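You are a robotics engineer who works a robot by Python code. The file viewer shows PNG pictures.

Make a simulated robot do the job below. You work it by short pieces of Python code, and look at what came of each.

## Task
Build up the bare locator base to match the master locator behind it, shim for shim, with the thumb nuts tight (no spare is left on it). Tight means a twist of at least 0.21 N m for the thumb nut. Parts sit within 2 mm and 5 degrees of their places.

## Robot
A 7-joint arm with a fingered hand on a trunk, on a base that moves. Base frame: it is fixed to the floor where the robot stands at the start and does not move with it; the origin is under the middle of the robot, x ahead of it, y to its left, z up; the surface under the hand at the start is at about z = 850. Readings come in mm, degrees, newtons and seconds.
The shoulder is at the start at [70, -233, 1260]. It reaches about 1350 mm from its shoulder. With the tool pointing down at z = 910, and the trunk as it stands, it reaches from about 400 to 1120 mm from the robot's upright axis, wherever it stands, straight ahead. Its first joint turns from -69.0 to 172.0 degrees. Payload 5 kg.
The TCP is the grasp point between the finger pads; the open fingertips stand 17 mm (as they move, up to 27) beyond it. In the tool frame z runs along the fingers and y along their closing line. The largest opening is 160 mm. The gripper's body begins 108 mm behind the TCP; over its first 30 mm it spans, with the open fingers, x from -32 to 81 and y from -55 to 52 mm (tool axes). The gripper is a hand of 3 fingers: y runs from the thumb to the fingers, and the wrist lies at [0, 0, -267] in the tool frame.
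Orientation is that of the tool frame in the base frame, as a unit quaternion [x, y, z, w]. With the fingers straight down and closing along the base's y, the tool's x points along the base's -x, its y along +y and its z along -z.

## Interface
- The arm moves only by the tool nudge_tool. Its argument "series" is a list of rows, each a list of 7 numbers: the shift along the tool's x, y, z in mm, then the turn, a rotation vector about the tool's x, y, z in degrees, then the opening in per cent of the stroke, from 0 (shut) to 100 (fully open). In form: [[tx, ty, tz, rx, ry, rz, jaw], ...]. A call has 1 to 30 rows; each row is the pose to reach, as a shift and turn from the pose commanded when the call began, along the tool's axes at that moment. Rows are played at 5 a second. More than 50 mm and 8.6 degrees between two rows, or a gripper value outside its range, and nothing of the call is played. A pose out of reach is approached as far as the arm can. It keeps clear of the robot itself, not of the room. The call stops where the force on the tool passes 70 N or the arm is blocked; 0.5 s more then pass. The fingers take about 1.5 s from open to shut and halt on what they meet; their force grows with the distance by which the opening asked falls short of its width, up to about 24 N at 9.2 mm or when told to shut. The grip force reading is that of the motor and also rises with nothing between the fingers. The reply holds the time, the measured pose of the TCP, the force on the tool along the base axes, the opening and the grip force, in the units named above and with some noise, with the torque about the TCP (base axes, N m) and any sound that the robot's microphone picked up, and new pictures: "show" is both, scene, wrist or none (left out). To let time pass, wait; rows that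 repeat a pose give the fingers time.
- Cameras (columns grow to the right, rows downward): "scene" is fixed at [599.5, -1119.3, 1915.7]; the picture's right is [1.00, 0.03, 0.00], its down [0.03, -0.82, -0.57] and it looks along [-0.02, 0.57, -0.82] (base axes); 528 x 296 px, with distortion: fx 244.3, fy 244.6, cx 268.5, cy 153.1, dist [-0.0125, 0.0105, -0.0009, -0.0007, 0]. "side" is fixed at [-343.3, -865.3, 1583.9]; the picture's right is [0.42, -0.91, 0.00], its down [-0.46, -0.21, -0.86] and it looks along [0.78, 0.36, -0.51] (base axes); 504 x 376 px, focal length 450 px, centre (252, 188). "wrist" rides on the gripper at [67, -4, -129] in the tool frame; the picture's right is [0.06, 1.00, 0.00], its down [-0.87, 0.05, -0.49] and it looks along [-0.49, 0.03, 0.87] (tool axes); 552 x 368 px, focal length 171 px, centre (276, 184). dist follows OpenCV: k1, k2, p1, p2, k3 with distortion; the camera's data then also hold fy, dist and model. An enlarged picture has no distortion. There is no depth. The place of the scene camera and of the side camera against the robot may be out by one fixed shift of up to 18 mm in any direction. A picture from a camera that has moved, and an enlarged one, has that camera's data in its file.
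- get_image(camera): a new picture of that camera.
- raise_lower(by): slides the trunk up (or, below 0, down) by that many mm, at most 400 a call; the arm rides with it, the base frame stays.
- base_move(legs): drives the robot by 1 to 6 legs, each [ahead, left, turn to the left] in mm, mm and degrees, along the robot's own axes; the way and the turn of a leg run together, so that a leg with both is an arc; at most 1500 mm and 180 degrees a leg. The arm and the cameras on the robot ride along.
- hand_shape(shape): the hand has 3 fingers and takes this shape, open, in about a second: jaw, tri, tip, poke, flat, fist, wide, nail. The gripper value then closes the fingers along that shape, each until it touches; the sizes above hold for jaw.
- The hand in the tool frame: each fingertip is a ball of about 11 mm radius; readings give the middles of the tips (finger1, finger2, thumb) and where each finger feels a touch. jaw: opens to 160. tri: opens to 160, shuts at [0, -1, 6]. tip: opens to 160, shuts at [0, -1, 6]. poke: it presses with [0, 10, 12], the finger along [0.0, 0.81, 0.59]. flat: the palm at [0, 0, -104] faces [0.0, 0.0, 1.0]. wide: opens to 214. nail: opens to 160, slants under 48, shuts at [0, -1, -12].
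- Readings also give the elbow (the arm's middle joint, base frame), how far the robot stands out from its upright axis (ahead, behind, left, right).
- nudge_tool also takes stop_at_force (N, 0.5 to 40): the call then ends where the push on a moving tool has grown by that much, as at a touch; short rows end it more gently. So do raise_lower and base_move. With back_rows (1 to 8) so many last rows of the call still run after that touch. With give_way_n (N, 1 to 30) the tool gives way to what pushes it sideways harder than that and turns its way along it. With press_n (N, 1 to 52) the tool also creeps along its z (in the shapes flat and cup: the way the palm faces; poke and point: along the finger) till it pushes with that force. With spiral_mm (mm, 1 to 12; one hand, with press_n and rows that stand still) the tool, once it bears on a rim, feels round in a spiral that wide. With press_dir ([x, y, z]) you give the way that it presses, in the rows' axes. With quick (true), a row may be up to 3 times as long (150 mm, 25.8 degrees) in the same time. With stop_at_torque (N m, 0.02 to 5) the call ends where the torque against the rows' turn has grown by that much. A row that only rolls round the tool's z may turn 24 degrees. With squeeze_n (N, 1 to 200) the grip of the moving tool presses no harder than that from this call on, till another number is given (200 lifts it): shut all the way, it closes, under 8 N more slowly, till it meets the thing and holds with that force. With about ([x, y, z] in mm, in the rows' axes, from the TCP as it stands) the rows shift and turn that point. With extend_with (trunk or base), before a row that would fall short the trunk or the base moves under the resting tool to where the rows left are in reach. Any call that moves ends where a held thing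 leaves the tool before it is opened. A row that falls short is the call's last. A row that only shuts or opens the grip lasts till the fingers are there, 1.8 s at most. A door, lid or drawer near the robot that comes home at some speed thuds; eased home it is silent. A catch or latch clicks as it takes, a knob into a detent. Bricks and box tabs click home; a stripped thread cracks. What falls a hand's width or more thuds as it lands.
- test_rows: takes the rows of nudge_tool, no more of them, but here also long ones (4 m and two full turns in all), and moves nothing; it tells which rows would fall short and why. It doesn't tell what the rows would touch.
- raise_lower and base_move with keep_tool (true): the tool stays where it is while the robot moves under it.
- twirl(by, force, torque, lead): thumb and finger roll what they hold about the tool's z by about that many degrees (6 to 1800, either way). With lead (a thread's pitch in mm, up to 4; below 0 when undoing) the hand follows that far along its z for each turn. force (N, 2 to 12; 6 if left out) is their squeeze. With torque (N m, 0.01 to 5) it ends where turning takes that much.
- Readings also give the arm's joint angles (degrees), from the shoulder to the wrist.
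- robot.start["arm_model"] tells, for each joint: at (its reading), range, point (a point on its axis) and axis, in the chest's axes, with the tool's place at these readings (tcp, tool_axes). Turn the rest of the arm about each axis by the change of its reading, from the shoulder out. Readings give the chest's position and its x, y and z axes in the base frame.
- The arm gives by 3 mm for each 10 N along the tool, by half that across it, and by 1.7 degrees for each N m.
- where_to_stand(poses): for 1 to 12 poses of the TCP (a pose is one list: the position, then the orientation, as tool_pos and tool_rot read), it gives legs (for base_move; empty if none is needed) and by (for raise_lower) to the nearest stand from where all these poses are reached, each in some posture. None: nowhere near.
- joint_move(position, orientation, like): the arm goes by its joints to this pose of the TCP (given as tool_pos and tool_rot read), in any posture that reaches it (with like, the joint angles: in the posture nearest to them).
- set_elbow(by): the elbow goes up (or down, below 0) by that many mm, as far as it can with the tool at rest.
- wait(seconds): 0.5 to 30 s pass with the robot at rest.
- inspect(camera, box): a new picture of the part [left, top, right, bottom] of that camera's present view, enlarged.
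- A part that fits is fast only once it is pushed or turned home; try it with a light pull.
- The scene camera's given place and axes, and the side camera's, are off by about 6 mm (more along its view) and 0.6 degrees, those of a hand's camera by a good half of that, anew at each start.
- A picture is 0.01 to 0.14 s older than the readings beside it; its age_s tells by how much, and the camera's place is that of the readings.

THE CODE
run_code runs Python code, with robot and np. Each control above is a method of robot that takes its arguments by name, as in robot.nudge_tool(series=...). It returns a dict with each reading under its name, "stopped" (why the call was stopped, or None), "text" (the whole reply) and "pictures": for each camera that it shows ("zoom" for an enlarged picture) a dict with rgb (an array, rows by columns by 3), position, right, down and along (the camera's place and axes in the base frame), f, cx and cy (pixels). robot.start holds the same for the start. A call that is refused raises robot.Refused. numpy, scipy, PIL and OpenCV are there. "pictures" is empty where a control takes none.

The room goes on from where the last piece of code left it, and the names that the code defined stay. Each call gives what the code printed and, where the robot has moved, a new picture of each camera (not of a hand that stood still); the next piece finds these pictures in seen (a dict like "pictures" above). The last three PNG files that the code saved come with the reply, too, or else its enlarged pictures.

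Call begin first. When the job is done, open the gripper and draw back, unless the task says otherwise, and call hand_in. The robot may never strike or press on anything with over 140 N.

Request:
begin()

```text
The code runs in /workdir/runs/start0.
clock: 0.0
tool_pos: [726.6, -298.8, 1231.2]
tool_rot: [0.0, 1.0, 0.0, -0.001]
wrist_force: [-0.7, -0.6, -0.5]
wrist_torque: [0.02, 0.01, 0.02]
opening: 159.8
gripper_force: 0.1
shape: jaw
fingertips: [[15.2, 89.8, 7.4], [-15.3, 89.1, 7.5], [0.4, -92.2, 5.3]]
joint angles: [-30.9, 146.7, 39.8, 104.1, -69.0, 42.1, 57.1]
elbow: [346.5, -523.0, 1658.6]
trunk travel left (down, up): [-650.0, 290.0]
robot x, y, heading: [-0.7, 1.3, 0.3]
stands out: [791.0, 280.0, 280.0, 627.0]
chest position: [4.5, -5.4, 1258.4]
chest axes: [[1.0, 0.0, -0.0038], [0.0, 1.0, 0.004], [0.0038, -0.004, 1.0]]
at 0 s; pictures: scene, wrist, side
```

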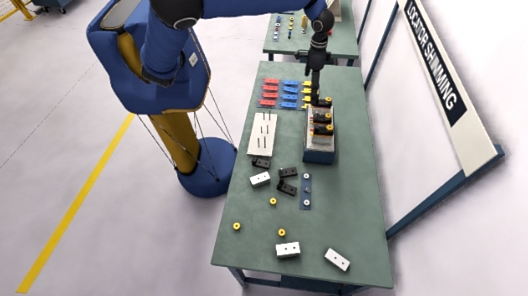

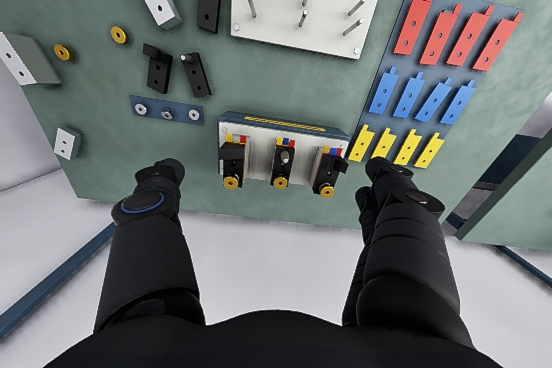

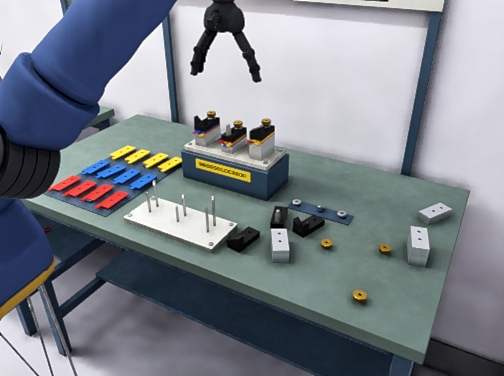

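```python
print(robot.start.keys())
print(robot.start['arm_model'])
for k,p in robot.start['pictures'].items():
    print(k,{a:(b if a!='rgb' else b.shape) for a,b in p.items()})
from PIL import Image
r=robot.inspect(camera='side',box=[170,95,300,205]); print(r['text'])
print({a:(b if a!='rgb' else b.shape) for a,b in r['pictures']['zoom'].items()})
r=robot.inspect(camera='wrist',box=[205,100,365,210])
r=robot.inspect(camera='side',box=[110,170,360,290])
```

```text
dict_keys(['stopped', 'text', 'clock', 'tool_pos', 'tool_rot', 'wrist_force', 'wrist_torque', 'opening', 'gripper_force', 'shape', 'fingertips', 'joint angles', 'elbow', 'trunk travel left (down, up)', 'robot x, y, heading', 'stands out', 'chest position', 'chest axes', 'pictures', 'arm_model'])
{'at': [-30.9, 146.75, 39.81, 104.15, -69.03, 42.06, 57.14], 'range': [[-66.0, 170.0], [-23.0, 147.0], [-147.0, 147.0], [2.0, 144.0], [-84.0, 84.0], [-115.0, 115.0], [-172.0, 172.0]], 'point': [[65.2, -140.3, 1.4], [65.2, -228.2, 1.7], [137.1, -320.1, 123.2], [336.4, -514.4, 403.4], [660.9, -252.7, 316.2], [714.4, -287.5, 246.9], [714.8, -287.9, 191.9]], 'axis': [[0.0, -1.0, 0.004], [-0.8601, 0.002, 0.5102], [0.4267, -0.5455, 0.7214], [-0.3358, 0.6451, 0.6864], [0.619, -0.3981, 0.677], [0.5428, 0.8399, -0.0024], [0.0067, -0.0072, -1.0]], 'slides': [False, False, False, False, False, False, False], 'tcp': [716.2, -289.4, -19.8], 'tool_axes': [[-1.0, 0.0003, -0.0067], [0.0003, 1.0, -0.0072], [0.0067, -0.0072, -1.0]]}
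scene {'position': array([  599.5, -1119.3,  1915.7]), 'right': array([0.9994, 0.0349, 0.    ]), 'down': array([ 0.0287, -0.8214, -0.5696]), 'along': array([-0.0199,  0.5693, -0.8219]), 'f': 244.3, 'cx': 268.5, 'cy': 153.1, 'fy': 244.6, 'dist': array([-0.0125,  0.0105, -0.0009, -0.0007,  0.    ]), 'model': 'radial', 'age_s': 0.08, 'rgb': (296, 528, 3)}
wrist {'position': array([ 658.5, -303.2, 1359.1]), 'right': array([-6.260e-02,  9.981e-01, -5.000e-04]), 'down': array([0.869 , 0.0548, 0.4919]), 'along': array([ 0.4909,  0.0304, -0.8707]), 'f': 171.0, 'cx': 276.0, 'cy': 184.0, 'age_s': 0.052, 'rgb': (368, 552, 3)}
side {'position': array([-343.3, -865.3, 1583.9]), 'right': array([ 0.4189, -0.908 ,  0.    ]), 'down': array([-0.4617, -0.213 , -0.8611]), 'along': array([ 0.7819,  0.3607, -0.5085]), 'f': 449.7, 'cx': 252.0, 'cy': 188.0, 'age_s': 0.045, 'rgb': (376, 504, 3)}
3.42 times; it has an f, cx and cy of its own
{'position': array([-343.3, -865.3, 1583.9]), 'right': array([ 0.4189, -0.908 ,  0.    ]), 'down': array([-0.4617, -0.213 , -0.8611]), 'along': array([ 0.7819,  0.3607, -0.5085]), 'f': 1537.1, 'cx': 310.1, 'cy': 317.9, 'age_s': 0.045, 'rgb': (376, 504, 3)}
at 0 s; pictures: 002_zoom.png, 003_zoom.png, 004_zoom.png
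```

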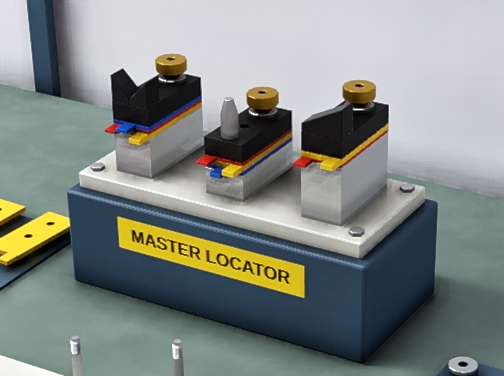

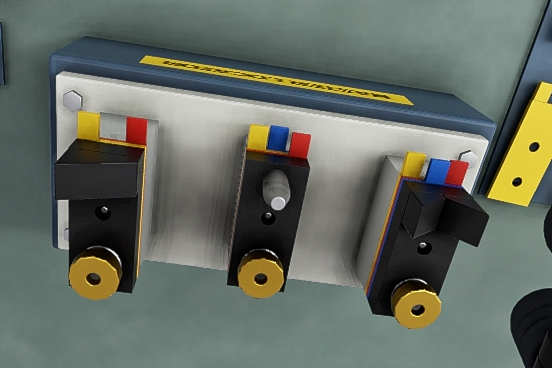

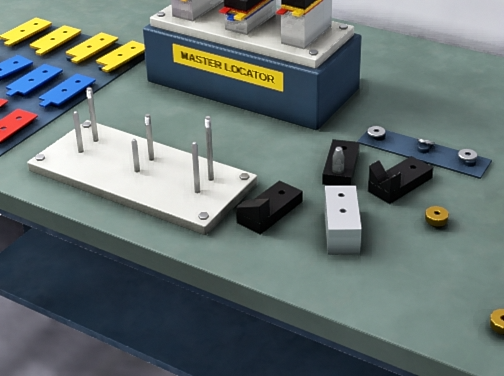

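```python
import time
def zoom(cam,box,name=None,up=1):
    r=robot.inspect(camera=cam,box=[float(b) for b in box]); p=r['pictures']['zoom']
    if name:
        im=Image.fromarray(p['rgb'])
        if up!=1: im=im.resize((int(im.width*up),int(im.height*up)),Image.LANCZOS)
        im.save(name)
    return p
zoom('side',[188,105,250,160],'a.png',2)
zoom('side',[220,108,285,165],'b.png',2)
zoom('side',[220,185,470,320],'c.png',2)
```

```text
at 0 s; pictures: a.png, b.png, c.png
```

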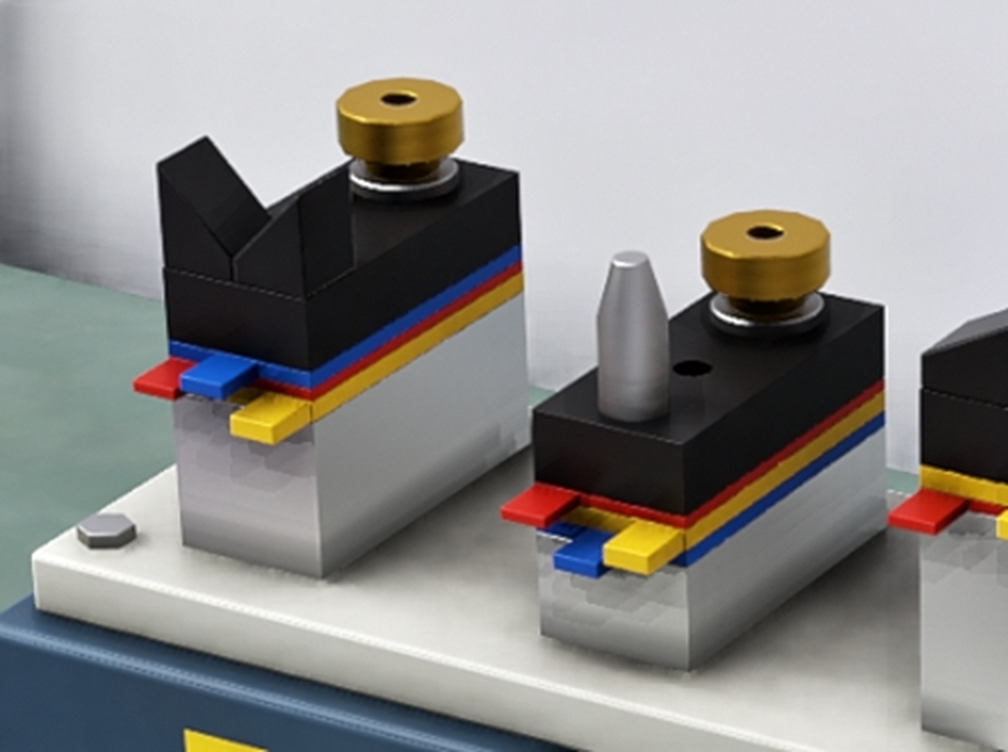

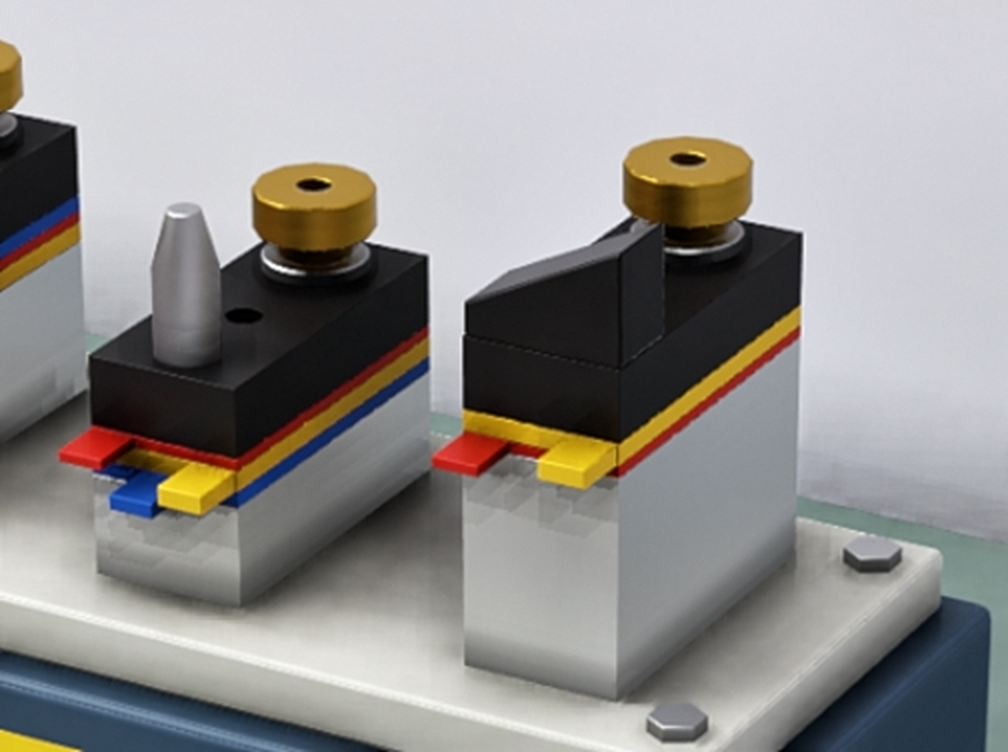

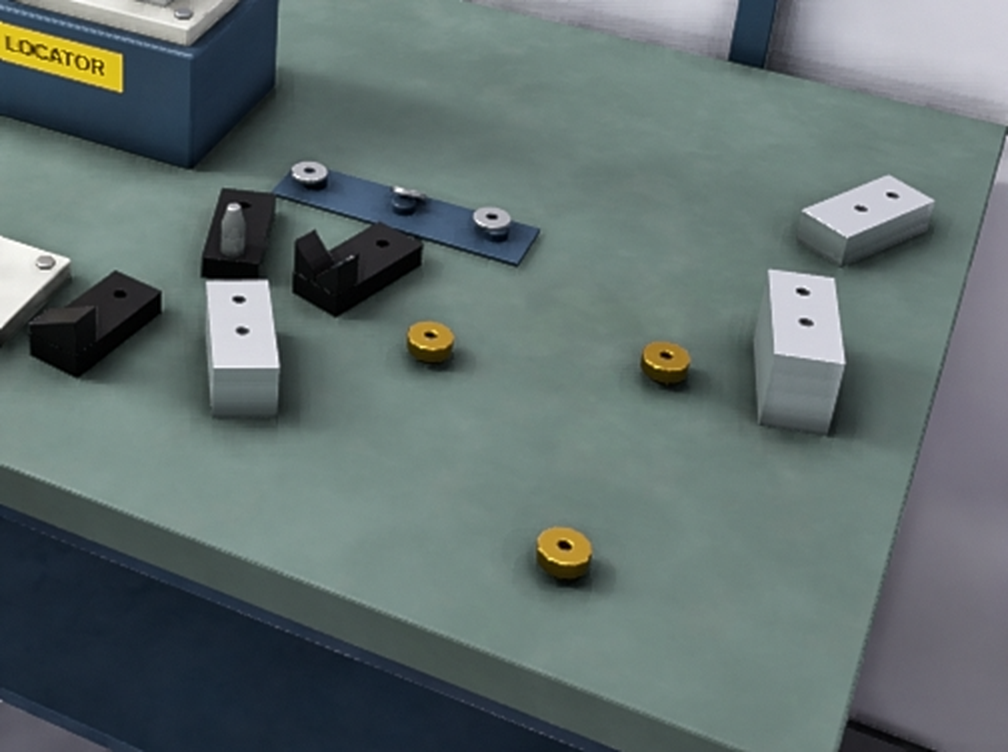

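```python
zoom('side',[285,185,360,235],'a.png',2)
zoom('side',[40,135,190,225],'b.png',2)
zoom('side',[115,170,265,265],'c.png',2)
```

```text
at 0 s; pictures: a.png, b.png, c.png
```

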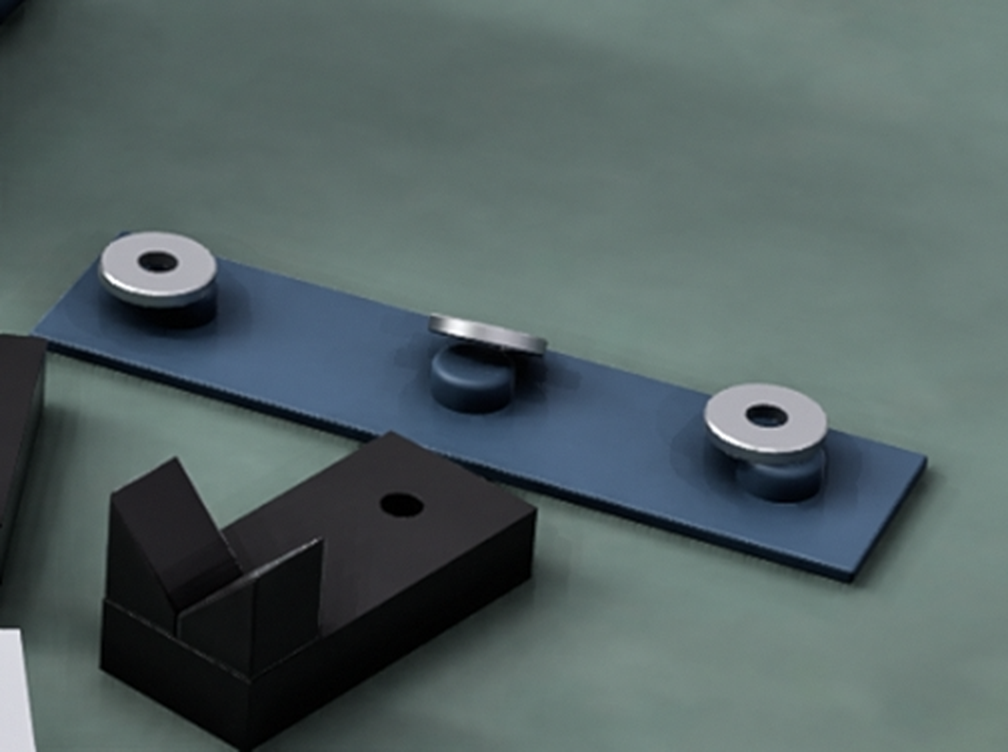

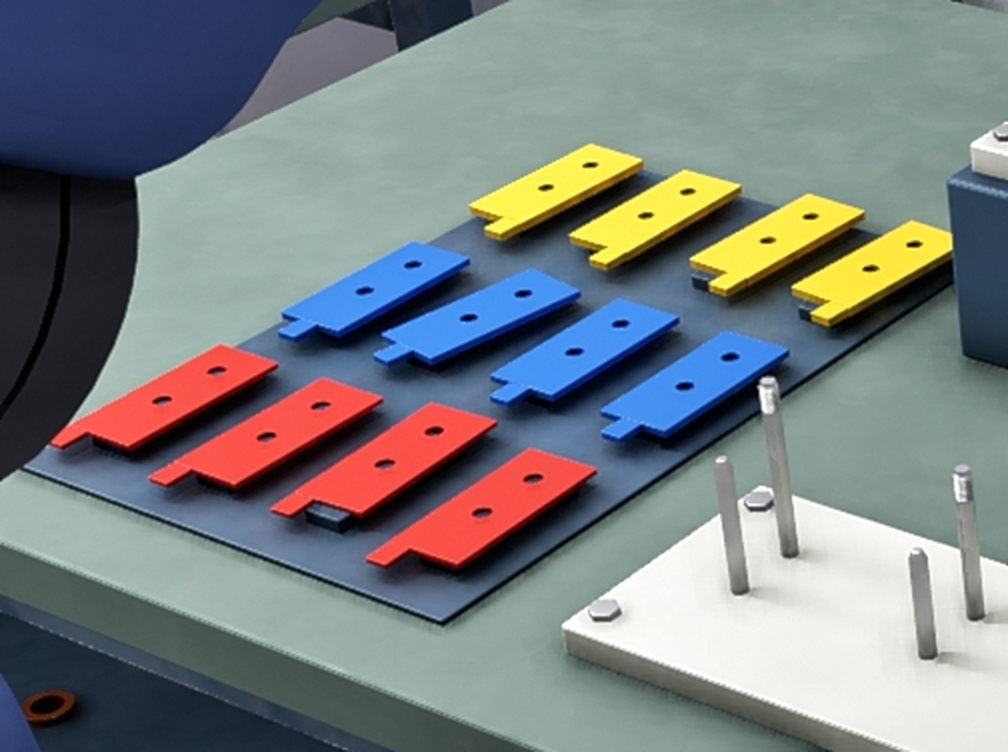

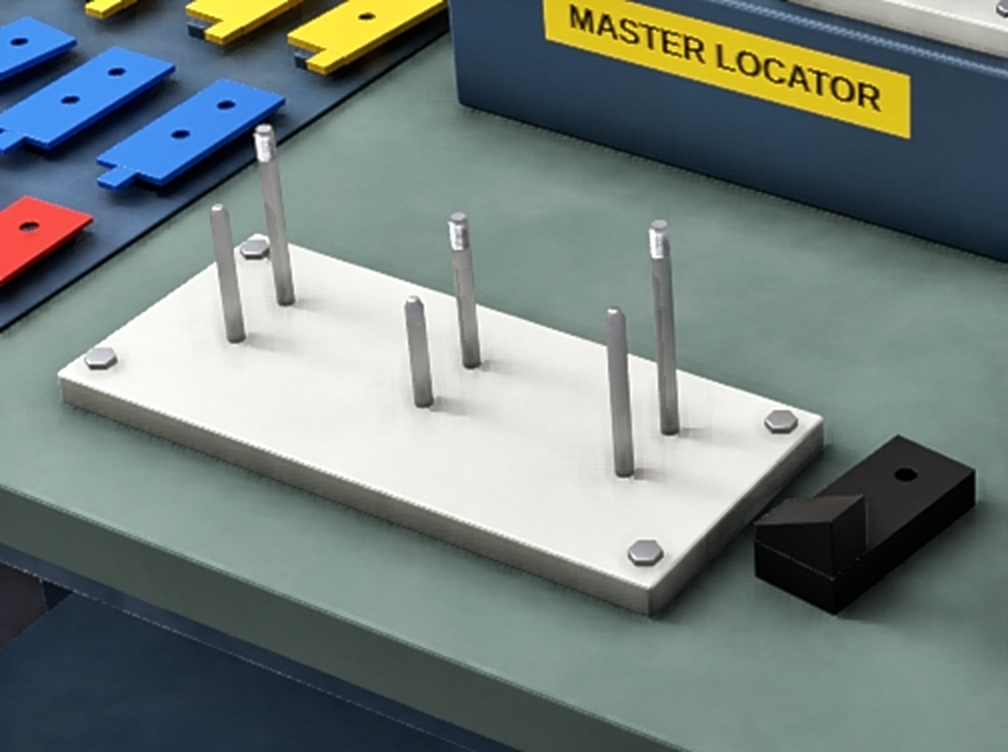

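```python
import cv2, pickle
from scipy.spatial.transform import Rotation as Ro
from scipy.optimize import least_squares
np.set_printoptions(precision=2,suppress=True,linewidth=160)
def ray(p,u,v):
    d=p['along']+(u-p['cx'])/p['f']*p['right']+(v-p['cy'])/p.get('fy',p['f'])*p['down']
    return np.array(p['position'],float),d/np.linalg.norm(d)
def onz(p,u,v,z):
    o,d=ray(p,u,v); return o+d*(z-o[2])/d[2]
def proj(p,X):
    X=np.atleast_2d(X)-p['position']
    z=X@p['along']
    return np.c_[p['cx']+p['f']*(X@p['right'])/z,p['cy']+p.get('fy',p['f'])*(X@p['down'])/z]
def tri(rays):
    A=np.zeros((3,3));b=np.zeros(3)
    for o,d in rays:
        M=np.eye(3)-np.outer(d,d);A+=M;b+=M@o
    X=np.linalg.solve(A,b)
    return X,[np.linalg.norm(np.cross(X-o,d)) for o,d in rays]
P=robot.start['pictures']
for n,(u,v),z in [('plateFL',(124,216),862),('plateFR',(211,249),862),('plateBR',(238,224),862),('plateBL',(153,197),862),('riserM',(280,240),885),('riserT',(418,238),895),('riserS',(436,211),870),('nut1',(327,243),862),('nut2',(385,247),862),('nut3',(360,294),862),('w1',(297,202),862),('w3',(342,213),862),('pin',(279,214),866),('V',(310,223),866),('wedge',(244,237),866),('red1',(65,183),858),('red4',(112,200),858),('yel1',(123,152),858),('yel4',(171,163),858)]:
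    print(n,onz(P['side'],u,v,z))
rs=[robot.wait(seconds=0.5) for i in range(6)]
for r in rs: print(r['tool_pos'],r['tool_rot'],r['wrist_force'],r['wrist_torque'],r['fingertips'])
print(rs[-1]['text'])
```

```text
plateFL [470.82 -87.19 862.  ]
plateFR [ 442.99 -386.66  862.  ]
plateBR [ 571.71 -400.34  862.  ]
plateBL [ 591.03 -101.39  862.  ]
riserM [ 524.01 -544.01  885.  ]
riserT [ 665.92 -863.2   895.  ]
riserS [ 857.88 -893.35  870.  ]
nut1 [ 592.04 -649.82  862.  ]
nut2 [ 638.5  -790.71  862.  ]
nut3 [ 441.71 -771.52  862.  ]
w1 [ 748.29 -510.35  862.  ]
w3 [ 746.7  -648.44  862.  ]
pin [ 660.16 -487.41  866.  ]
V [ 654.61 -582.12  866.  ]
wedge [ 519.79 -443.8   866.  ]
red1 [548.34 212.28 858.  ]
red4 [529.69   5.67 858.  ]
yel1 [810.53 188.65 858.  ]
yel4 [810.43 -20.48 858.  ]
[726.8, -299.1, 1231.6] [0.0, 1.0, 0.001, -0.001] [0.6, 0.3, 0.0] [-0.02, -0.01, 0.0] [[15.2, 89.8, 7.4], [-15.3, 89.1, 7.5], [0.4, -92.2, 5.3]]
[726.8, -299.1, 1231.6] [0.0, 1.0, 0.001, -0.001] [-0.2, 0.0, -0.4] [0.02, -0.01, 0.0] [[15.2, 89.8, 7.4], [-15.3, 89.1, 7.5], [0.4, -92.2, 5.3]]
[726.8, -299.1, 1231.6] [0.0, 1.0, 0.001, -0.001] [0.0, 0.0, -0.1] [0.0, 0.04, 0.0] [[15.2, 89.8, 7.4], [-15.3, 89.1, 7.5], [0.4, -92.2, 5.3]]
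[726.8, -299.1, 1231.6] [0.0, 1.0, 0.001, -0.001] [0.4, 0.8, -0.5] [0.0, 0.01, -0.03] [[15.2, 89.8, 7.4], [-15.3, 89.1, 7.5], [0.4, -92.2, 5.3]]
[726.8, -299.1, 1231.6] [0.0, 1.0, 0.001, -0.001] [-0.1, 0.9, -0.3] [0.01, 0.0, -0.02] [[15.2, 89.8, 7.4], [-15.3, 89.1, 7.5], [0.4, -92.2, 5.3]]
[726.8, -299.1, 1231.6] [0.0, 1.0, 0.001, -0.001] [-0.1, 0.5, 0.3] [0.0, 0.01, 0.0] [[15.2, 89.8, 7.4], [-15.3, 89.1, 7.5], [0.4, -92.2, 5.3]]
clock: 3.1
tool_pos: [726.8, -299.1, 1231.6]
tool_rot: [0.0, 1.0, 0.001, -0.001]
wrist_force: [-0.1, 0.5, 0.3]
mean force: [0.09, 0.08, -0.07]
wrist_torque: [0.0, 0.01, 0.0]
opening: 159.8
gripper_force: 0.2
shape: jaw
fingertips: [[15.2, 89.8, 7.4], [-15.3, 89.1, 7.5], [0.4, -92.2, 5.3]]
joint angles: [-30.9, 146.8, 39.8, 104.0, -69.1, 42.2, 57.0]
elbow: [345.1, -518.9, 1657.8]
trunk travel left (down, up): [-650.0, 290.0]
robot x, y, heading: [-0.7, 1.3, 0.3]
stands out: [792.0, 280.0, 280.0, 627.0]
chest position: [4.5, -5.4, 1258.4]
chest axes: [[1.0, 0.0, -0.0038], [0.0, 1.0, 0.004], [0.0038, -0.004, 1.0]]
at 3 s; pictures: scene, wrist, side
```

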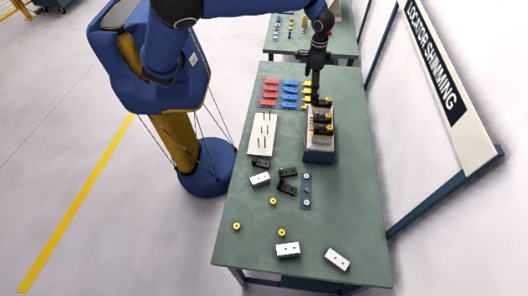

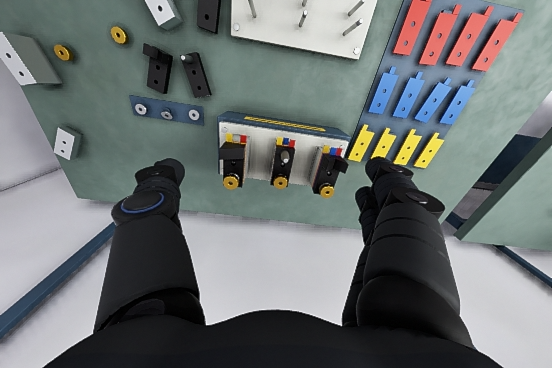

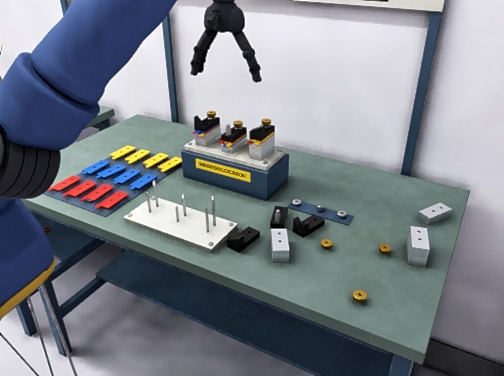

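```python
R0=np.diag([-1.,1.,-1.])
def RZ(yaw,pitch=0,roll=0):
    # yaw about base z ; pitch about tool y, roll about tool x
    return Ro.from_euler('z',yaw,degrees=True).as_matrix()@R0@Ro.from_euler('y',pitch,degrees=True).as_matrix()@Ro.from_euler('x',roll,degrees=True).as_matrix()
S={'last':rs[-1],'jaw':100.}
def upd(r):
    S['last']=r
    if r.get('stopped'): print('  STOPPED:',r['stopped'])
    return r
def pos(): return np.array(S['last']['tool_pos'],float)
def rot(): return Ro.from_quat(S['last']['tool_rot']).as_matrix()
def yawof(R=None):
    R=rot() if R is None else R
    return np.degrees(np.arctan2(-R[1,0],-R[0,0]))
def tiltof(R=None):
    R=rot() if R is None else R
    return np.degrees(R[:2,2])
def mkrows(p,R,jaw=None,step=40,astep=7,p0=None,Rc=None,n=None):
    p0=pos() if p0 is None else p0; Rc=rot() if Rc is None else Rc
    d=Rc.T@(np.array(p,float)-p0); w=Ro.from_matrix(Rc.T@R).as_rotvec(degrees=True)
    if n is None: n=max(1,int(np.ceil(max(np.linalg.norm(d)/step,np.linalg.norm(w)/astep))))
    j=S['jaw'] if jaw is None else jaw
    return [[*map(float,d*k/n),*map(float,w*k/n),float(j)] for k in range(1,n+1)]
def st():
    r=S['last']; print('t',r['clock'],'pos',pos(),'yaw %.2f'%yawof(),'tilt',tiltof(),'F',r['wrist_force'],'T',r['wrist_torque'],'op',r['opening'],'gf',r['gripper_force'],'J',r['joint angles'])
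def test(p,R):
    return robot.test_rows(series=mkrows(p,R,n=1))['text']
for p,y in [((530,-250,1000),0),((530,-250,870),0),((530,-150,870),0),((530,5,865),0),((530,100,865),0),((810,-20,865),0),((810,100,865),0),((524,-544,870),30),((666,-863,880),0),((858,-893,865),-40),((441,-771,865),0),((748,-510,865),0)]:
    print(p,y,test(p,RZ(y)))
```

```text
(530, -250, 1000) 0 every row is in reach
fingertips at the last pose, as now bent (base frame): [[513.0, -159.0, 993.0], [543.0, -159.0, 993.0], [528.0, -341.0, 996.0]]
(530, -250, 870) 0 every row is in reach
fingertips at the last pose, as now bent (base frame): [[513.0, -160.0, 863.0], [543.0, -160.0, 863.0], [528.0, -342.0, 866.0]]
(530, -150, 870) 0 every row is in reach
fingertips at the last pose, as now bent (base frame): [[513.0, -60.0, 863.0], [543.0, -60.0, 863.0], [528.0, -242.0, 866.0]]
(530, 5, 865) 0 would fall short: row 1 (row 1: joint 1, 2 at its end (1 is at the shoulder); short by 176.0 mm and 0.0 degrees; another posture of the arm reaches the last pose; with extend_with the robot looks for a place from which the rows are in reach)
fingertips at the last pose, as now bent (base frame): [[513.0, 95.0, 858.0], [543.0, 95.0, 858.0], [528.0, -87.0, 860.0]]
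(530, 100, 865) 0 would fall short: row 1 (row 1: joint 1, 2 at its end (1 is at the shoulder); short by 278.0 mm and 0.0 degrees; another posture of the arm reaches the last pose; with extend_with the robot looks for a place from which the rows are in reach)
fingertips at the last pose, as now bent (base frame): [[513.0, 190.0, 858.0], [543.0, 190.0, 858.0], [528.0, 8.0, 860.0]]
(810, -20, 865) 0 would fall short: row 1 (row 1: joint 1, 2, 5 at its end (1 is at the shoulder); short by 229.0 mm and 0.0 degrees; another posture of the arm reaches the last pose; with extend_with the robot looks for a place from which the rows are in reach)
fingertips at the last pose, as now bent (base frame): [[793.0, 70.0, 858.0], [823.0, 70.0, 859.0], [808.0, -112.0, 861.0]]
(810, 100, 865) 0 would fall short: row 1 (row 1: joint 2, 5 at its end (1 is at the shoulder); short by 349.0 mm and 0.0 degrees; another posture of the arm reaches the last pose; with extend_with the robot looks for a place from which the rows are in reach)
fingertips at the last pose, as now bent (base frame): [[793.0, 190.0, 858.0], [823.0, 190.0, 858.0], [808.0, 8.0, 861.0]]
(524, -544, 870) 30 every row is in reach
fingertips at the last pose, as now bent (base frame): [[464.0, -473.0, 864.0], [490.0, -458.0, 864.0], [568.0, -623.0, 867.0]]
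(666, -863, 880) 0 every row is in reach
fingertips at the last pose, as now bent (base frame): [[649.0, -773.0, 875.0], [679.0, -773.0, 875.0], [664.0, -955.0, 878.0]]
(858, -893, 865) -40 would fall short: row 1 (row 1: joint 1 at its end (1 is at the shoulder); short by 35.0 mm and 2.0 degrees; another posture of the arm reaches the last pose; with extend_with the robot looks for a place from which the rows are in reach)
fingertips at the last pose, as now bent (base frame): [[903.0, -814.0, 861.0], [926.0, -833.0, 861.0], [797.0, -963.0, 863.0]]
(441, -771, 865) 0 every row is in reach
fingertips at the last pose, as now bent (base frame): [[424.0, -681.0, 859.0], [454.0, -681.0, 859.0], [439.0, -863.0, 862.0]]
(748, -510, 865) 0 every row is in reach
fingertips at the last pose, as now bent (base frame): [[731.0, -420.0, 860.0], [761.0, -420.0, 860.0], [746.0, -602.0, 862.0]]
at 3 s; pictures: scene, wrist, side
```

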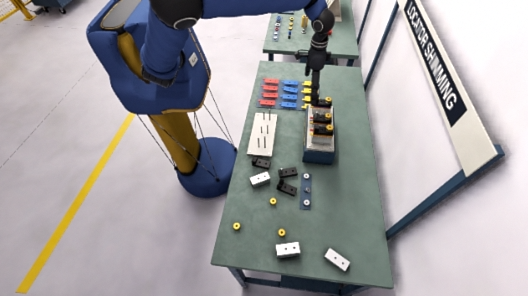

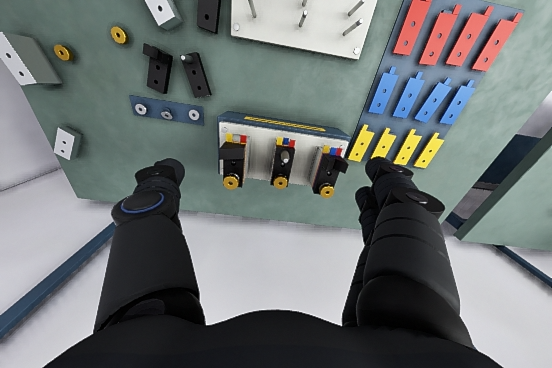

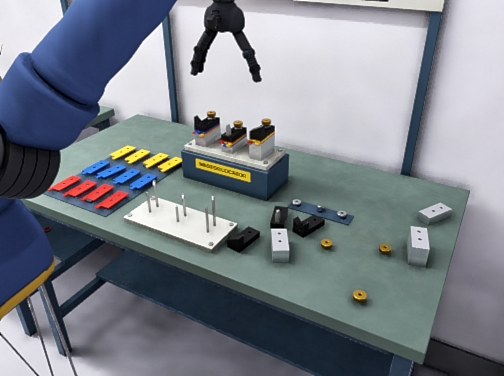

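```python
AM=robot.start['arm_model']
q0=np.array(AM['at']);rg=np.array(AM['range']);PT=np.array(AM['point']);AX=np.array(AM['axis']);AX/=np.linalg.norm(AX,axis=1)[:,None]
def fk(q,dz=0,full=False):
    R=np.eye(3);t=np.zeros(3);pts=[]
    for i in range(7):
        pts.append(R@PT[i]+t)
        Ri=Ro.from_rotvec(AX[i]*np.radians(q[i]-q0[i])).as_matrix()
        t=R@(PT[i]-Ri@PT[i])+t;R=R@Ri
    C=np.array(robot.start['chest axes']).T;c=np.array(robot.start['chest position'])+[0,0,dz]
    p=C@(R@np.array(AM['tcp'])+t)+c;Rt=C@R@np.array(AM['tool_axes']).T
    if full: return p,Rt,np.array([C@x+c for x in pts])
    return p,Rt
print(fk(q0))
mid=rg.mean(1);half=(rg[:,1]-rg[:,0])/2
def ik(p,R,dz,qi):
    def f(q):
        a,b=fk(q,dz)
        return np.r_[(a-p),Ro.from_matrix(b.T@R).as_rotvec(degrees=True)*5,3*((q-mid)/half)**3]
    s=least_squares(f,np.clip(qi,rg[:,0]+.1,rg[:,1]-.1),bounds=(rg[:,0],rg[:,1]),max_nfev=60)
    return s.x,np.linalg.norm(s.fun[:6]),np.min(half-np.abs(s.x-mid))
rng=np.random.default_rng(0)
t0=time.time()
for dz in [0,-150,150]:
    sols=[]
    for k in range(8):
        q,e,m=ik(np.array([530,-250,950.]),RZ(0),dz,mid+half*rng.uniform(-.8,.8,7))
        if e<1 and not any(np.abs(q-s).max()<8 for s in sols):
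            sols.append(q);print(dz,q.round(0),round(e,2),round(m,1),fk(q,dz,True)[2][3].round(0))
print(time.time()-t0)
```

```text
(array([ 720.62, -294.72, 1234.72]), array([[-1.,  0.,  0.],
       [ 0.,  1., -0.],
       [-0., -0., -1.]]))
0 [-47. 138.  41. 137. -57.   9.  84.] 0.06 6.8 [ 404. -593. 1535.]
0 [ 122.   49. -123.  137.  -70.    8.   83.] 0.04 7.0 [ 413. -637. 1451.]
-150 [-31. 137.  44. 136. -61.  28.  83.] 0.04 8.2 [ 313. -598. 1462.]
150 [ 102.   49. -122.  132.  -68.   -9.   79.] 0.03 11.8 [ 458. -636. 1474.]
1.7393066883087158
at 3 s; pictures: none, as the robot has not moved
```

```python
WS=[((530,-250,950),0),((530,-250,1050),0),((530,-160,880),0),((530,5,870),0),((530,140,870),0),((530,140,1000),0),((810,-20,1050),0),((810,110,870),0),((524,-544,870),30),((666,-863,880),0),((858,-893,865),-40),((441,-771,865),0),((748,-510,865),0)]
t0=time.time()
res=[]
for off in [(0,0),(-150,0),(-150,150),(-100,250),(-250,100)]:
  for dz in [-100,100,250]:
    for seed in ([-47,138,41,137,-57,9,84],[102,49,-122,132,-68,-9,79],[20,60,0,120,0,0,0]):
        o=np.array([*off,0]);q,e,m=ik(np.array(WS[0][0])-o,RZ(0),dz,np.array(seed,float))
        if e>1: continue
        ms=[]
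        for p,y in WS:
            qq,e,m=ik(np.array(p)-o,RZ(y),dz,q); ms.append(m if e<1 else -e)
        print(off,dz,q.round(0),np.round(ms).astype(int))
print(time.time()-t0)
```

```text
(0, 0) -100 [-36. 137.  43. 137. -60.  21.  84.] [   7   10    2  -64 -153 -137  -87 -175   18   21    1   25   13]
(0, 0) -100 [ 134.   49. -123.  137.  -71.   21.   83.] [   7   10    7   14   24   24   19   20   -6    0  -13 -140    9]
(0, 0) -100 [-36. 137.  43. 137. -60.  21.  84.] [   7   10    2  -64 -153 -137  -87 -175   18   21    1   25   13]
(0, 0) 100 [-58. 140.  38. 135. -52.  -2.  83.] [   7    7  -26 -129 -219 -170 -101 -241   23   10  -70    1    3]
(0, 0) 100 [ 109.   49. -123.  134.  -68.   -3.   81.] [10  7 13 20 22 23 20 20  9 11 -8 32 15]
(0, 0) 100 [-58. 140.  38. 135. -52.  -2.  83.] [   7    7  -26 -129 -219 -170 -101 -241   23   10  -70    1    3]
(0, 0) 250 [  88.   49. -118.  126.  -66.  -18.   74.] [ 18  12  20  21  20  21  20  19  21  21 -22  31  21]
(0, 0) 250 [  88.   49. -118.  126.  -66.  -18.   74.] [ 18  12  20  21  20  21  20  19  21  21 -22  31  21]
(-150, 0) -100 [-44. 143.  44. 117. -62.  25.  71.] [   4    3    0  -79 -165 -150 -143 -228   18    9  -86   25    3]
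(-150, 0) -100 [ 130.   41. -126.  116.  -70.   22.   70.] [ 14  12  18  22  22  22  11  16   5   4 -83 -20  11]
(-150, 0) -100 [-44. 143.  44. 117. -62.  25.  71.] [   4    3    0  -79 -165 -150 -143 -228   18    9  -86   25    3]
(-150, 0) 100 [-61. 144.  41. 116. -53.   8.  72.] [   3    4  -44 -144 -232 -183 -160 -294   10  -30 -158   22  -29]
(-150, 0) 100 [ 108.   43. -122.  115.  -67.    4.   69.] [ 17  16  19  21  21  22  17  16  13  13 -83  10  16]
(-150, 0) 100 [ 108.   43. -122.  115.  -67.    4.   69.] [ 17  16  19  21  21  22  17  16  13  13 -83  10  16]
(-150, 0) 250 [  90.   43. -116.  108.  -65.   -8.   63.] [  19   18   21   21   20   21   18    9   20   13 -103   22   20]
(-150, 0) 250 [  90.   43. -116.  108.  -65.   -8.   63.] [  19   18   21   21   20   21   18    9   20   13 -103   22   20]
(-150, 150) -100 [-36. 135.  30. 114. -61.  26.  56.] [  12    9    8    0  -69  -57  -79 -145   21  -22 -148   25    4]
(-150, 150) -100 [ 134.   53. -132.  113.  -76.   21.   53.] [   8    7   13   18   21   20   10   17    0  -45 -141   -9    9]
(-150, 150) -100 [-36. 135.  30. 114. -61.  26.  56.] [  12    9    8    0  -69  -57  -79 -145   21  -22 -148   25    4]
(-150, 150) 100 [-54. 135.  29. 113. -50.  10.  58.] [  12   13    1  -57 -135  -85  -90 -210   12  -86 -215   15  -33]
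(-150, 150) 100 [ 109.   57. -122.  111.  -71.    4.   52.] [  13   11   17   20   21   21   16   18   12  -38 -145   10   15]
(-150, 150) 100 [-54. 135.  29. 113. -50.  10.  58.] [  12   13    1  -57 -135  -85  -90 -210   12  -86 -215   15  -33]
(-150, 150) 250 [-66. 143.  20. 107. -33.   5.  60.] [   0    7  -72 -149 -221 -144 -136 -293  -32 -165 -293  -36 -135]
(-150, 150) 250 [  88.   56. -113.  104.  -66.   -7.   47.] [  18   15   20   21   21   21   18   18   21  -51 -169   22   20]
(-150, 150) 250 [  88.   56. -113.  104.  -66.   -7.   47.] [  18   15   20   21   21   21   18   18   21  -51 -169   22   20]
(-100, 250) -100 [-25. 130.  16. 116. -60.  25.  47.] [  17   13   16    6    0    0  -26  -75   24  -48 -168   27    9]
(-100, 250) -100 [ 140.   64. -136.  114.  -82.   18.   43.] [   2    0    8   15   19   18   11   17    0  -71 -162  -14    7]
(-100, 250) -100 [-25. 130.  16. 116. -60.  25.  47.] [  17   13   16    6    0    0  -26  -75   24  -48 -168   27    9]
(-100, 250) 100 [-46. 127.  18. 115. -50.  10.  49.] [  20   20    8    0  -67  -17  -26 -138   17 -105 -230   12  -26]
(-100, 250) 100 [ 109.   69. -121.  113.  -75.    1.   42.] [   9    5   14   18   20   20   16   19   10  -63 -167   11   14]
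(-100, 250) 100 [-46. 127.  18. 115. -50.  10.  49.] [  20   20    8    0  -67  -17  -26 -138   17 -105 -230   12  -26]
(-100, 250) 250 [-63. 130.  18. 108. -37.   3.  49.] [   3   15  -30  -94 -158  -77  -72 -225  -21 -179 -304  -47 -124]
(-100, 250) 250 [  85.   67. -109.  106.  -68.   -8.   37.] [  16   11   20   20   21   20   18   20   22  -78 -192   23   21]
(-100, 250) 250 [  85.   67. -109.  106.  -68.   -8.   37.] [  16   11   20   20   21   20   18   20   22  -78 -192   23   21]
(-250, 100) -100 [-46. 143.  38. 101. -62.  29.  55.] [   4    2    1  -46 -123 -110 -148 -219   14  -55 -189   20  -28]
(-250, 100) -100 [ 128.   42. -131.  100.  -72.   24.   52.] [  12   10   16   19   21   20  -12   -3    6  -67 -171    1    0]
(-250, 100) -100 [-46. 143.  38. 101. -62.  29.  55.] [   4    2    1  -46 -123 -110 -148 -219   14  -55 -189   20  -28]
(-250, 100) 100 [-62. 142.  36. 100. -52.  16.  57.] [   4    5  -26 -110 -188 -140 -163 -285    3 -121 -258    5  -89]
(-250, 100) 100 [ 107.   45. -122.   98.  -68.    9.   51.] [  16   14   18   20   21   21    7   -6   14  -62 -179   12    6]
(-250, 100) 100 [ 107.   45. -122.   98.  -68.    9.   51.] [  16   14   18   20   21   21    7   -6   14  -62 -179   12    6]
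(-250, 100) 250 [  89.   45. -114.   92.  -65.   -1.   46.] [  19   17   21   21   21   21   10  -27   21  -78 -205   21  -10]
(-250, 100) 250 [  89.   45. -114.   92.  -65.   -1.   46.] [  19   17   21   21   21   21   10  -27   21  -78 -205   21  -10]
41.167110204696655
at 3 s; pictures: none, as the robot has not moved
```

```python
for off in [(0,0),(0,-60),(20,-80)]:
  for dz in [150,200]:
    o=np.array([*off,0]);q,e,m=ik(np.array(WS[0][0])-o,RZ(0),dz,np.array([102,49,-122,132,-68,-9,79.]))
    ms=[]
    for p,y in WS:
        qq,e,m=ik(np.array(p)-o,RZ(y),dz,q); ms.append(m if e<1 else -e)
    print(off,dz,q.round(0),np.round(ms).astype(int))
r=upd(robot.raise_lower(by=190));st()
qa=np.array(r['joint angles'])
qb,e,m=ik(np.array([650,-300,1300.]),RZ(0),190,np.array([102,49,-122,132,-68,-9,79.]));print(qb,e,m)
for s in np.linspace(0,1,7):
    p,R,pts=fk(qa+(qb-qa)*s,190,True);print(p.round(0),pts[3].round(0))
```

```text
(0, 0) 150 [ 102.   49. -122.  132.  -68.   -9.   79.] [ 12   8  16  21  21  23  20  20  13  14 -11  31  17]
(0, 0) 200 [  95.   49. -120.  129.  -67.  -13.   77.] [ 15  10  19  21  20  22  20  20  17  18 -15  31  19]
(0, -60) 150 [ 102.   41. -122.  132.  -66.   -8.   87.] [12  8 18 21 20 20 21 19 13 14 13 30 17]
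(0, -60) 200 [  96.   41. -121.  129.  -66.  -13.   84.] [15 10 20 21 19 20 21 19 17 17  7 29 19]
(20, -80) 150 [ 102.   38. -122.  134.  -66.   -9.   91.] [10  6 16 21 17 18 21 19 13 14 16 30 17]
(20, -80) 200 [  96.   38. -122.  131.  -65.  -14.   89.] [13  8 20 21 18 17 21 18 17 17 20 32 19]
t 6.0 pos [ 726.4 -300.  1420.4] yaw 0.00 tilt [-0.11  0.11] F [0.1, -0.2, -0.2] T [0.01, 0.01, -0.01] op 159.8 gf 0.0 J [-30.9, 146.7, 39.8, 104.3, -68.9, 42.1, 57.3]
[ 138.36   45.73 -129.26  118.69  -73.3    27.06   65.55] 0.02466264774653165 10.695595994379488
[ 720. -294. 1424.] [ 342. -522. 1848.]
[ 624. -562. 1471.] [ 124. -660. 1813.]
[ 544. -648. 1367.] [  12. -755. 1654.]
[ 570. -555. 1251.] [  58. -795. 1491.]
[ 624. -384. 1218.] [ 209. -779. 1441.]
[ 642. -270. 1239.] [ 346. -715. 1543.]
[ 650. -300. 1300.] [ 362. -615. 1742.]
at 6 s; pictures: scene, wrist, side
```

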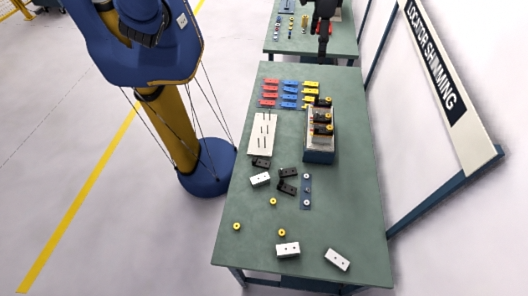

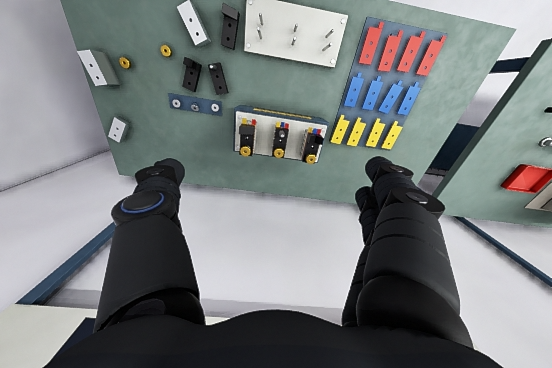

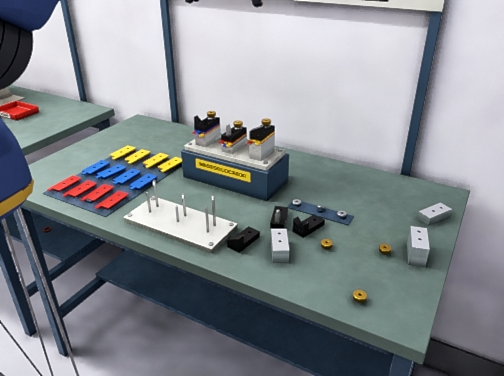

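```python
REF={k:dict(v) for k,v in seen.items()}
def quat(R): return [float(x) for x in Ro.from_matrix(R).as_quat()]
try:
    r=upd(robot.joint_move(position=[650,-300,1300],orientation=quat(RZ(0)),like=[float(x) for x in qb]));st();print(r['text'])
except robot.Refused as e: print('refused',e)
```

```text
t 20.3 pos [ 650.5 -299.5 1300.4] yaw 0.23 tilt [-0.    0.34] F [-0.3, -0.2, 0.0] T [-0.02, 0.01, 0.02] op 159.9 gf 0.0 J [140.9, 44.3, -132.4, 119.7, -70.3, 28.0, 66.8]
clock: 20.3
tool_pos: [650.5, -299.5, 1300.4]
tool_rot: [-0.002, 1.0, 0.003, 0.0]
wrist_force: [-0.3, -0.2, 0.0]
wrist_torque: [-0.02, 0.01, 0.02]
opening: 159.9
gripper_force: 0.0
shape: jaw
fingertips: [[15.2, 90.5, 6.0], [-15.2, 90.1, 6.3], [0.4, -92.2, 5.3]]
joint angles: [140.9, 44.3, -132.4, 119.7, -70.3, 28.0, 66.8]
elbow: [354.1, -607.8, 1763.1]
trunk travel left (down, up): [-840.0, 100.0]
robot x, y, heading: [-0.7, 1.3, 0.3]
stands out: [712.0, 280.0, 280.0, 710.0]
chest position: [5.1, -6.2, 1450.2]
chest axes: [[1.0, 0.0, -0.0036], [0.0, 1.0, 0.0044], [0.0036, -0.0044, 1.0]]
at 20 s; pictures: scene, wrist, side
```

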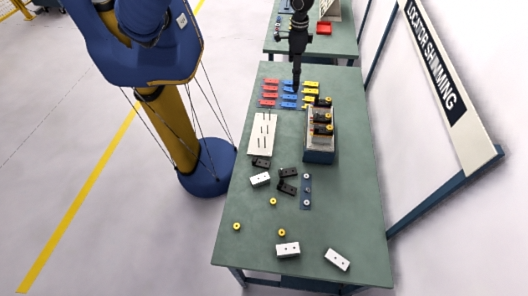

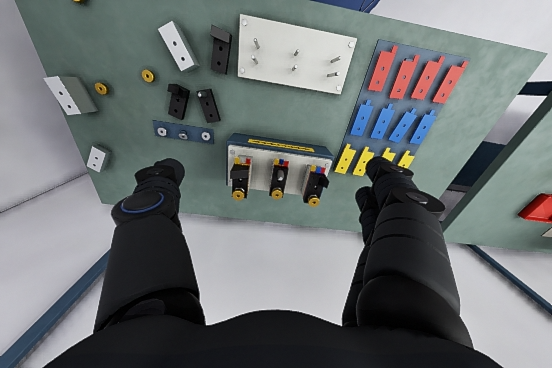

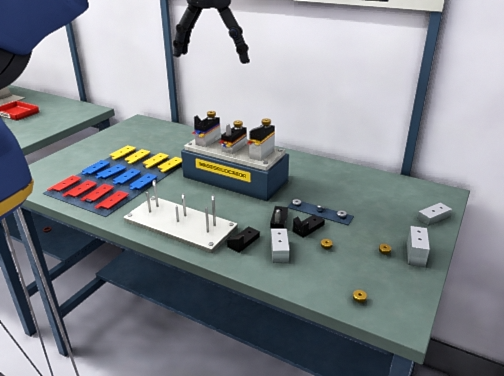

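```python
def nud(rows,**k):
    return upd(robot.nudge_tool(series=rows,**k))
def go(p,R=None,jaw=None,step=40,astep=7,fine=0,tol=0.25,atol=0.15,**k):
    if R is None: R=S.get('Rt',rot())
    elif np.isscalar(R): R=RZ(R)
    S['Rt']=R
    if jaw is not None: S['jaw']=jaw
    rows=mkrows(p,R,step=step,astep=astep)
    while len(rows)>30:
        r=nud(rows[:30],**k)
        if r['stopped']: return r
        rows=mkrows(p,R,step=step,astep=astep)
    r=nud(rows,**k)
    for i in range(fine):
        if r['stopped']: break
        if np.linalg.norm(pos()-p)<tol and np.degrees(Ro.from_matrix(rot().T@R).magnitude())<atol: break
        r=nud(mkrows(p,R)*2)
    return r
T=np.array([540,-245,1050.])
go(T,0);st()
upd(robot.wait(seconds=1));st()
for i in range(3):
    nud(mkrows(T,RZ(0))*2);st()
```

```text
t 22.2 pos [ 539.9 -245.3 1049.8] yaw -0.23 tilt [ 0.11 -0.46] F [0.0, -0.1, 0.1] T [-0.01, -0.06, 0.01] op 159.9 gf 0.1 J [117.8, 43.4, -132.9, 134.7, -60.6, -1.4, 83.9]
t 23.2 pos [ 540.  -245.8 1049.9] yaw -0.34 tilt [-0.   -0.23] F [0.1, 0.6, 0.5] T [0.01, 0.01, 0.03] op 159.9 gf 0.0 J [117.8, 43.5, -132.9, 134.7, -60.6, -1.4, 83.6]
t 23.7 pos [ 540.1 -245.3 1049.4] yaw 0.23 tilt [ 0.12 -0.23] F [-0.2, 0.8, -0.3] T [-0.01, -0.02, 0.02] op 159.9 gf 0.1 J [116.7, 44.2, -131.2, 134.6, -61.8, -1.4, 83.0]
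t 24.6 pos [ 540.9 -244.7 1051.4] yaw 0.00 tilt [-0.11  0.23] F [-0.3, 0.0, 0.4] T [-0.01, 0.01, -0.01] op 159.9 gf 0.0 J [115.1, 45.3, -129.2, 134.4, -63.3, -1.5, 82.9]
t 25.1 pos [ 539.1 -246.3 1048.5] yaw -0.00 tilt [0.   0.23] F [0.3, 0.6, -0.3] T [0.0, 0.0, 0.02] op 159.9 gf 0.0 J [114.1, 46.1, -127.7, 134.5, -64.5, -1.7, 82.7]
at 25 s; pictures: scene, wrist, side
```

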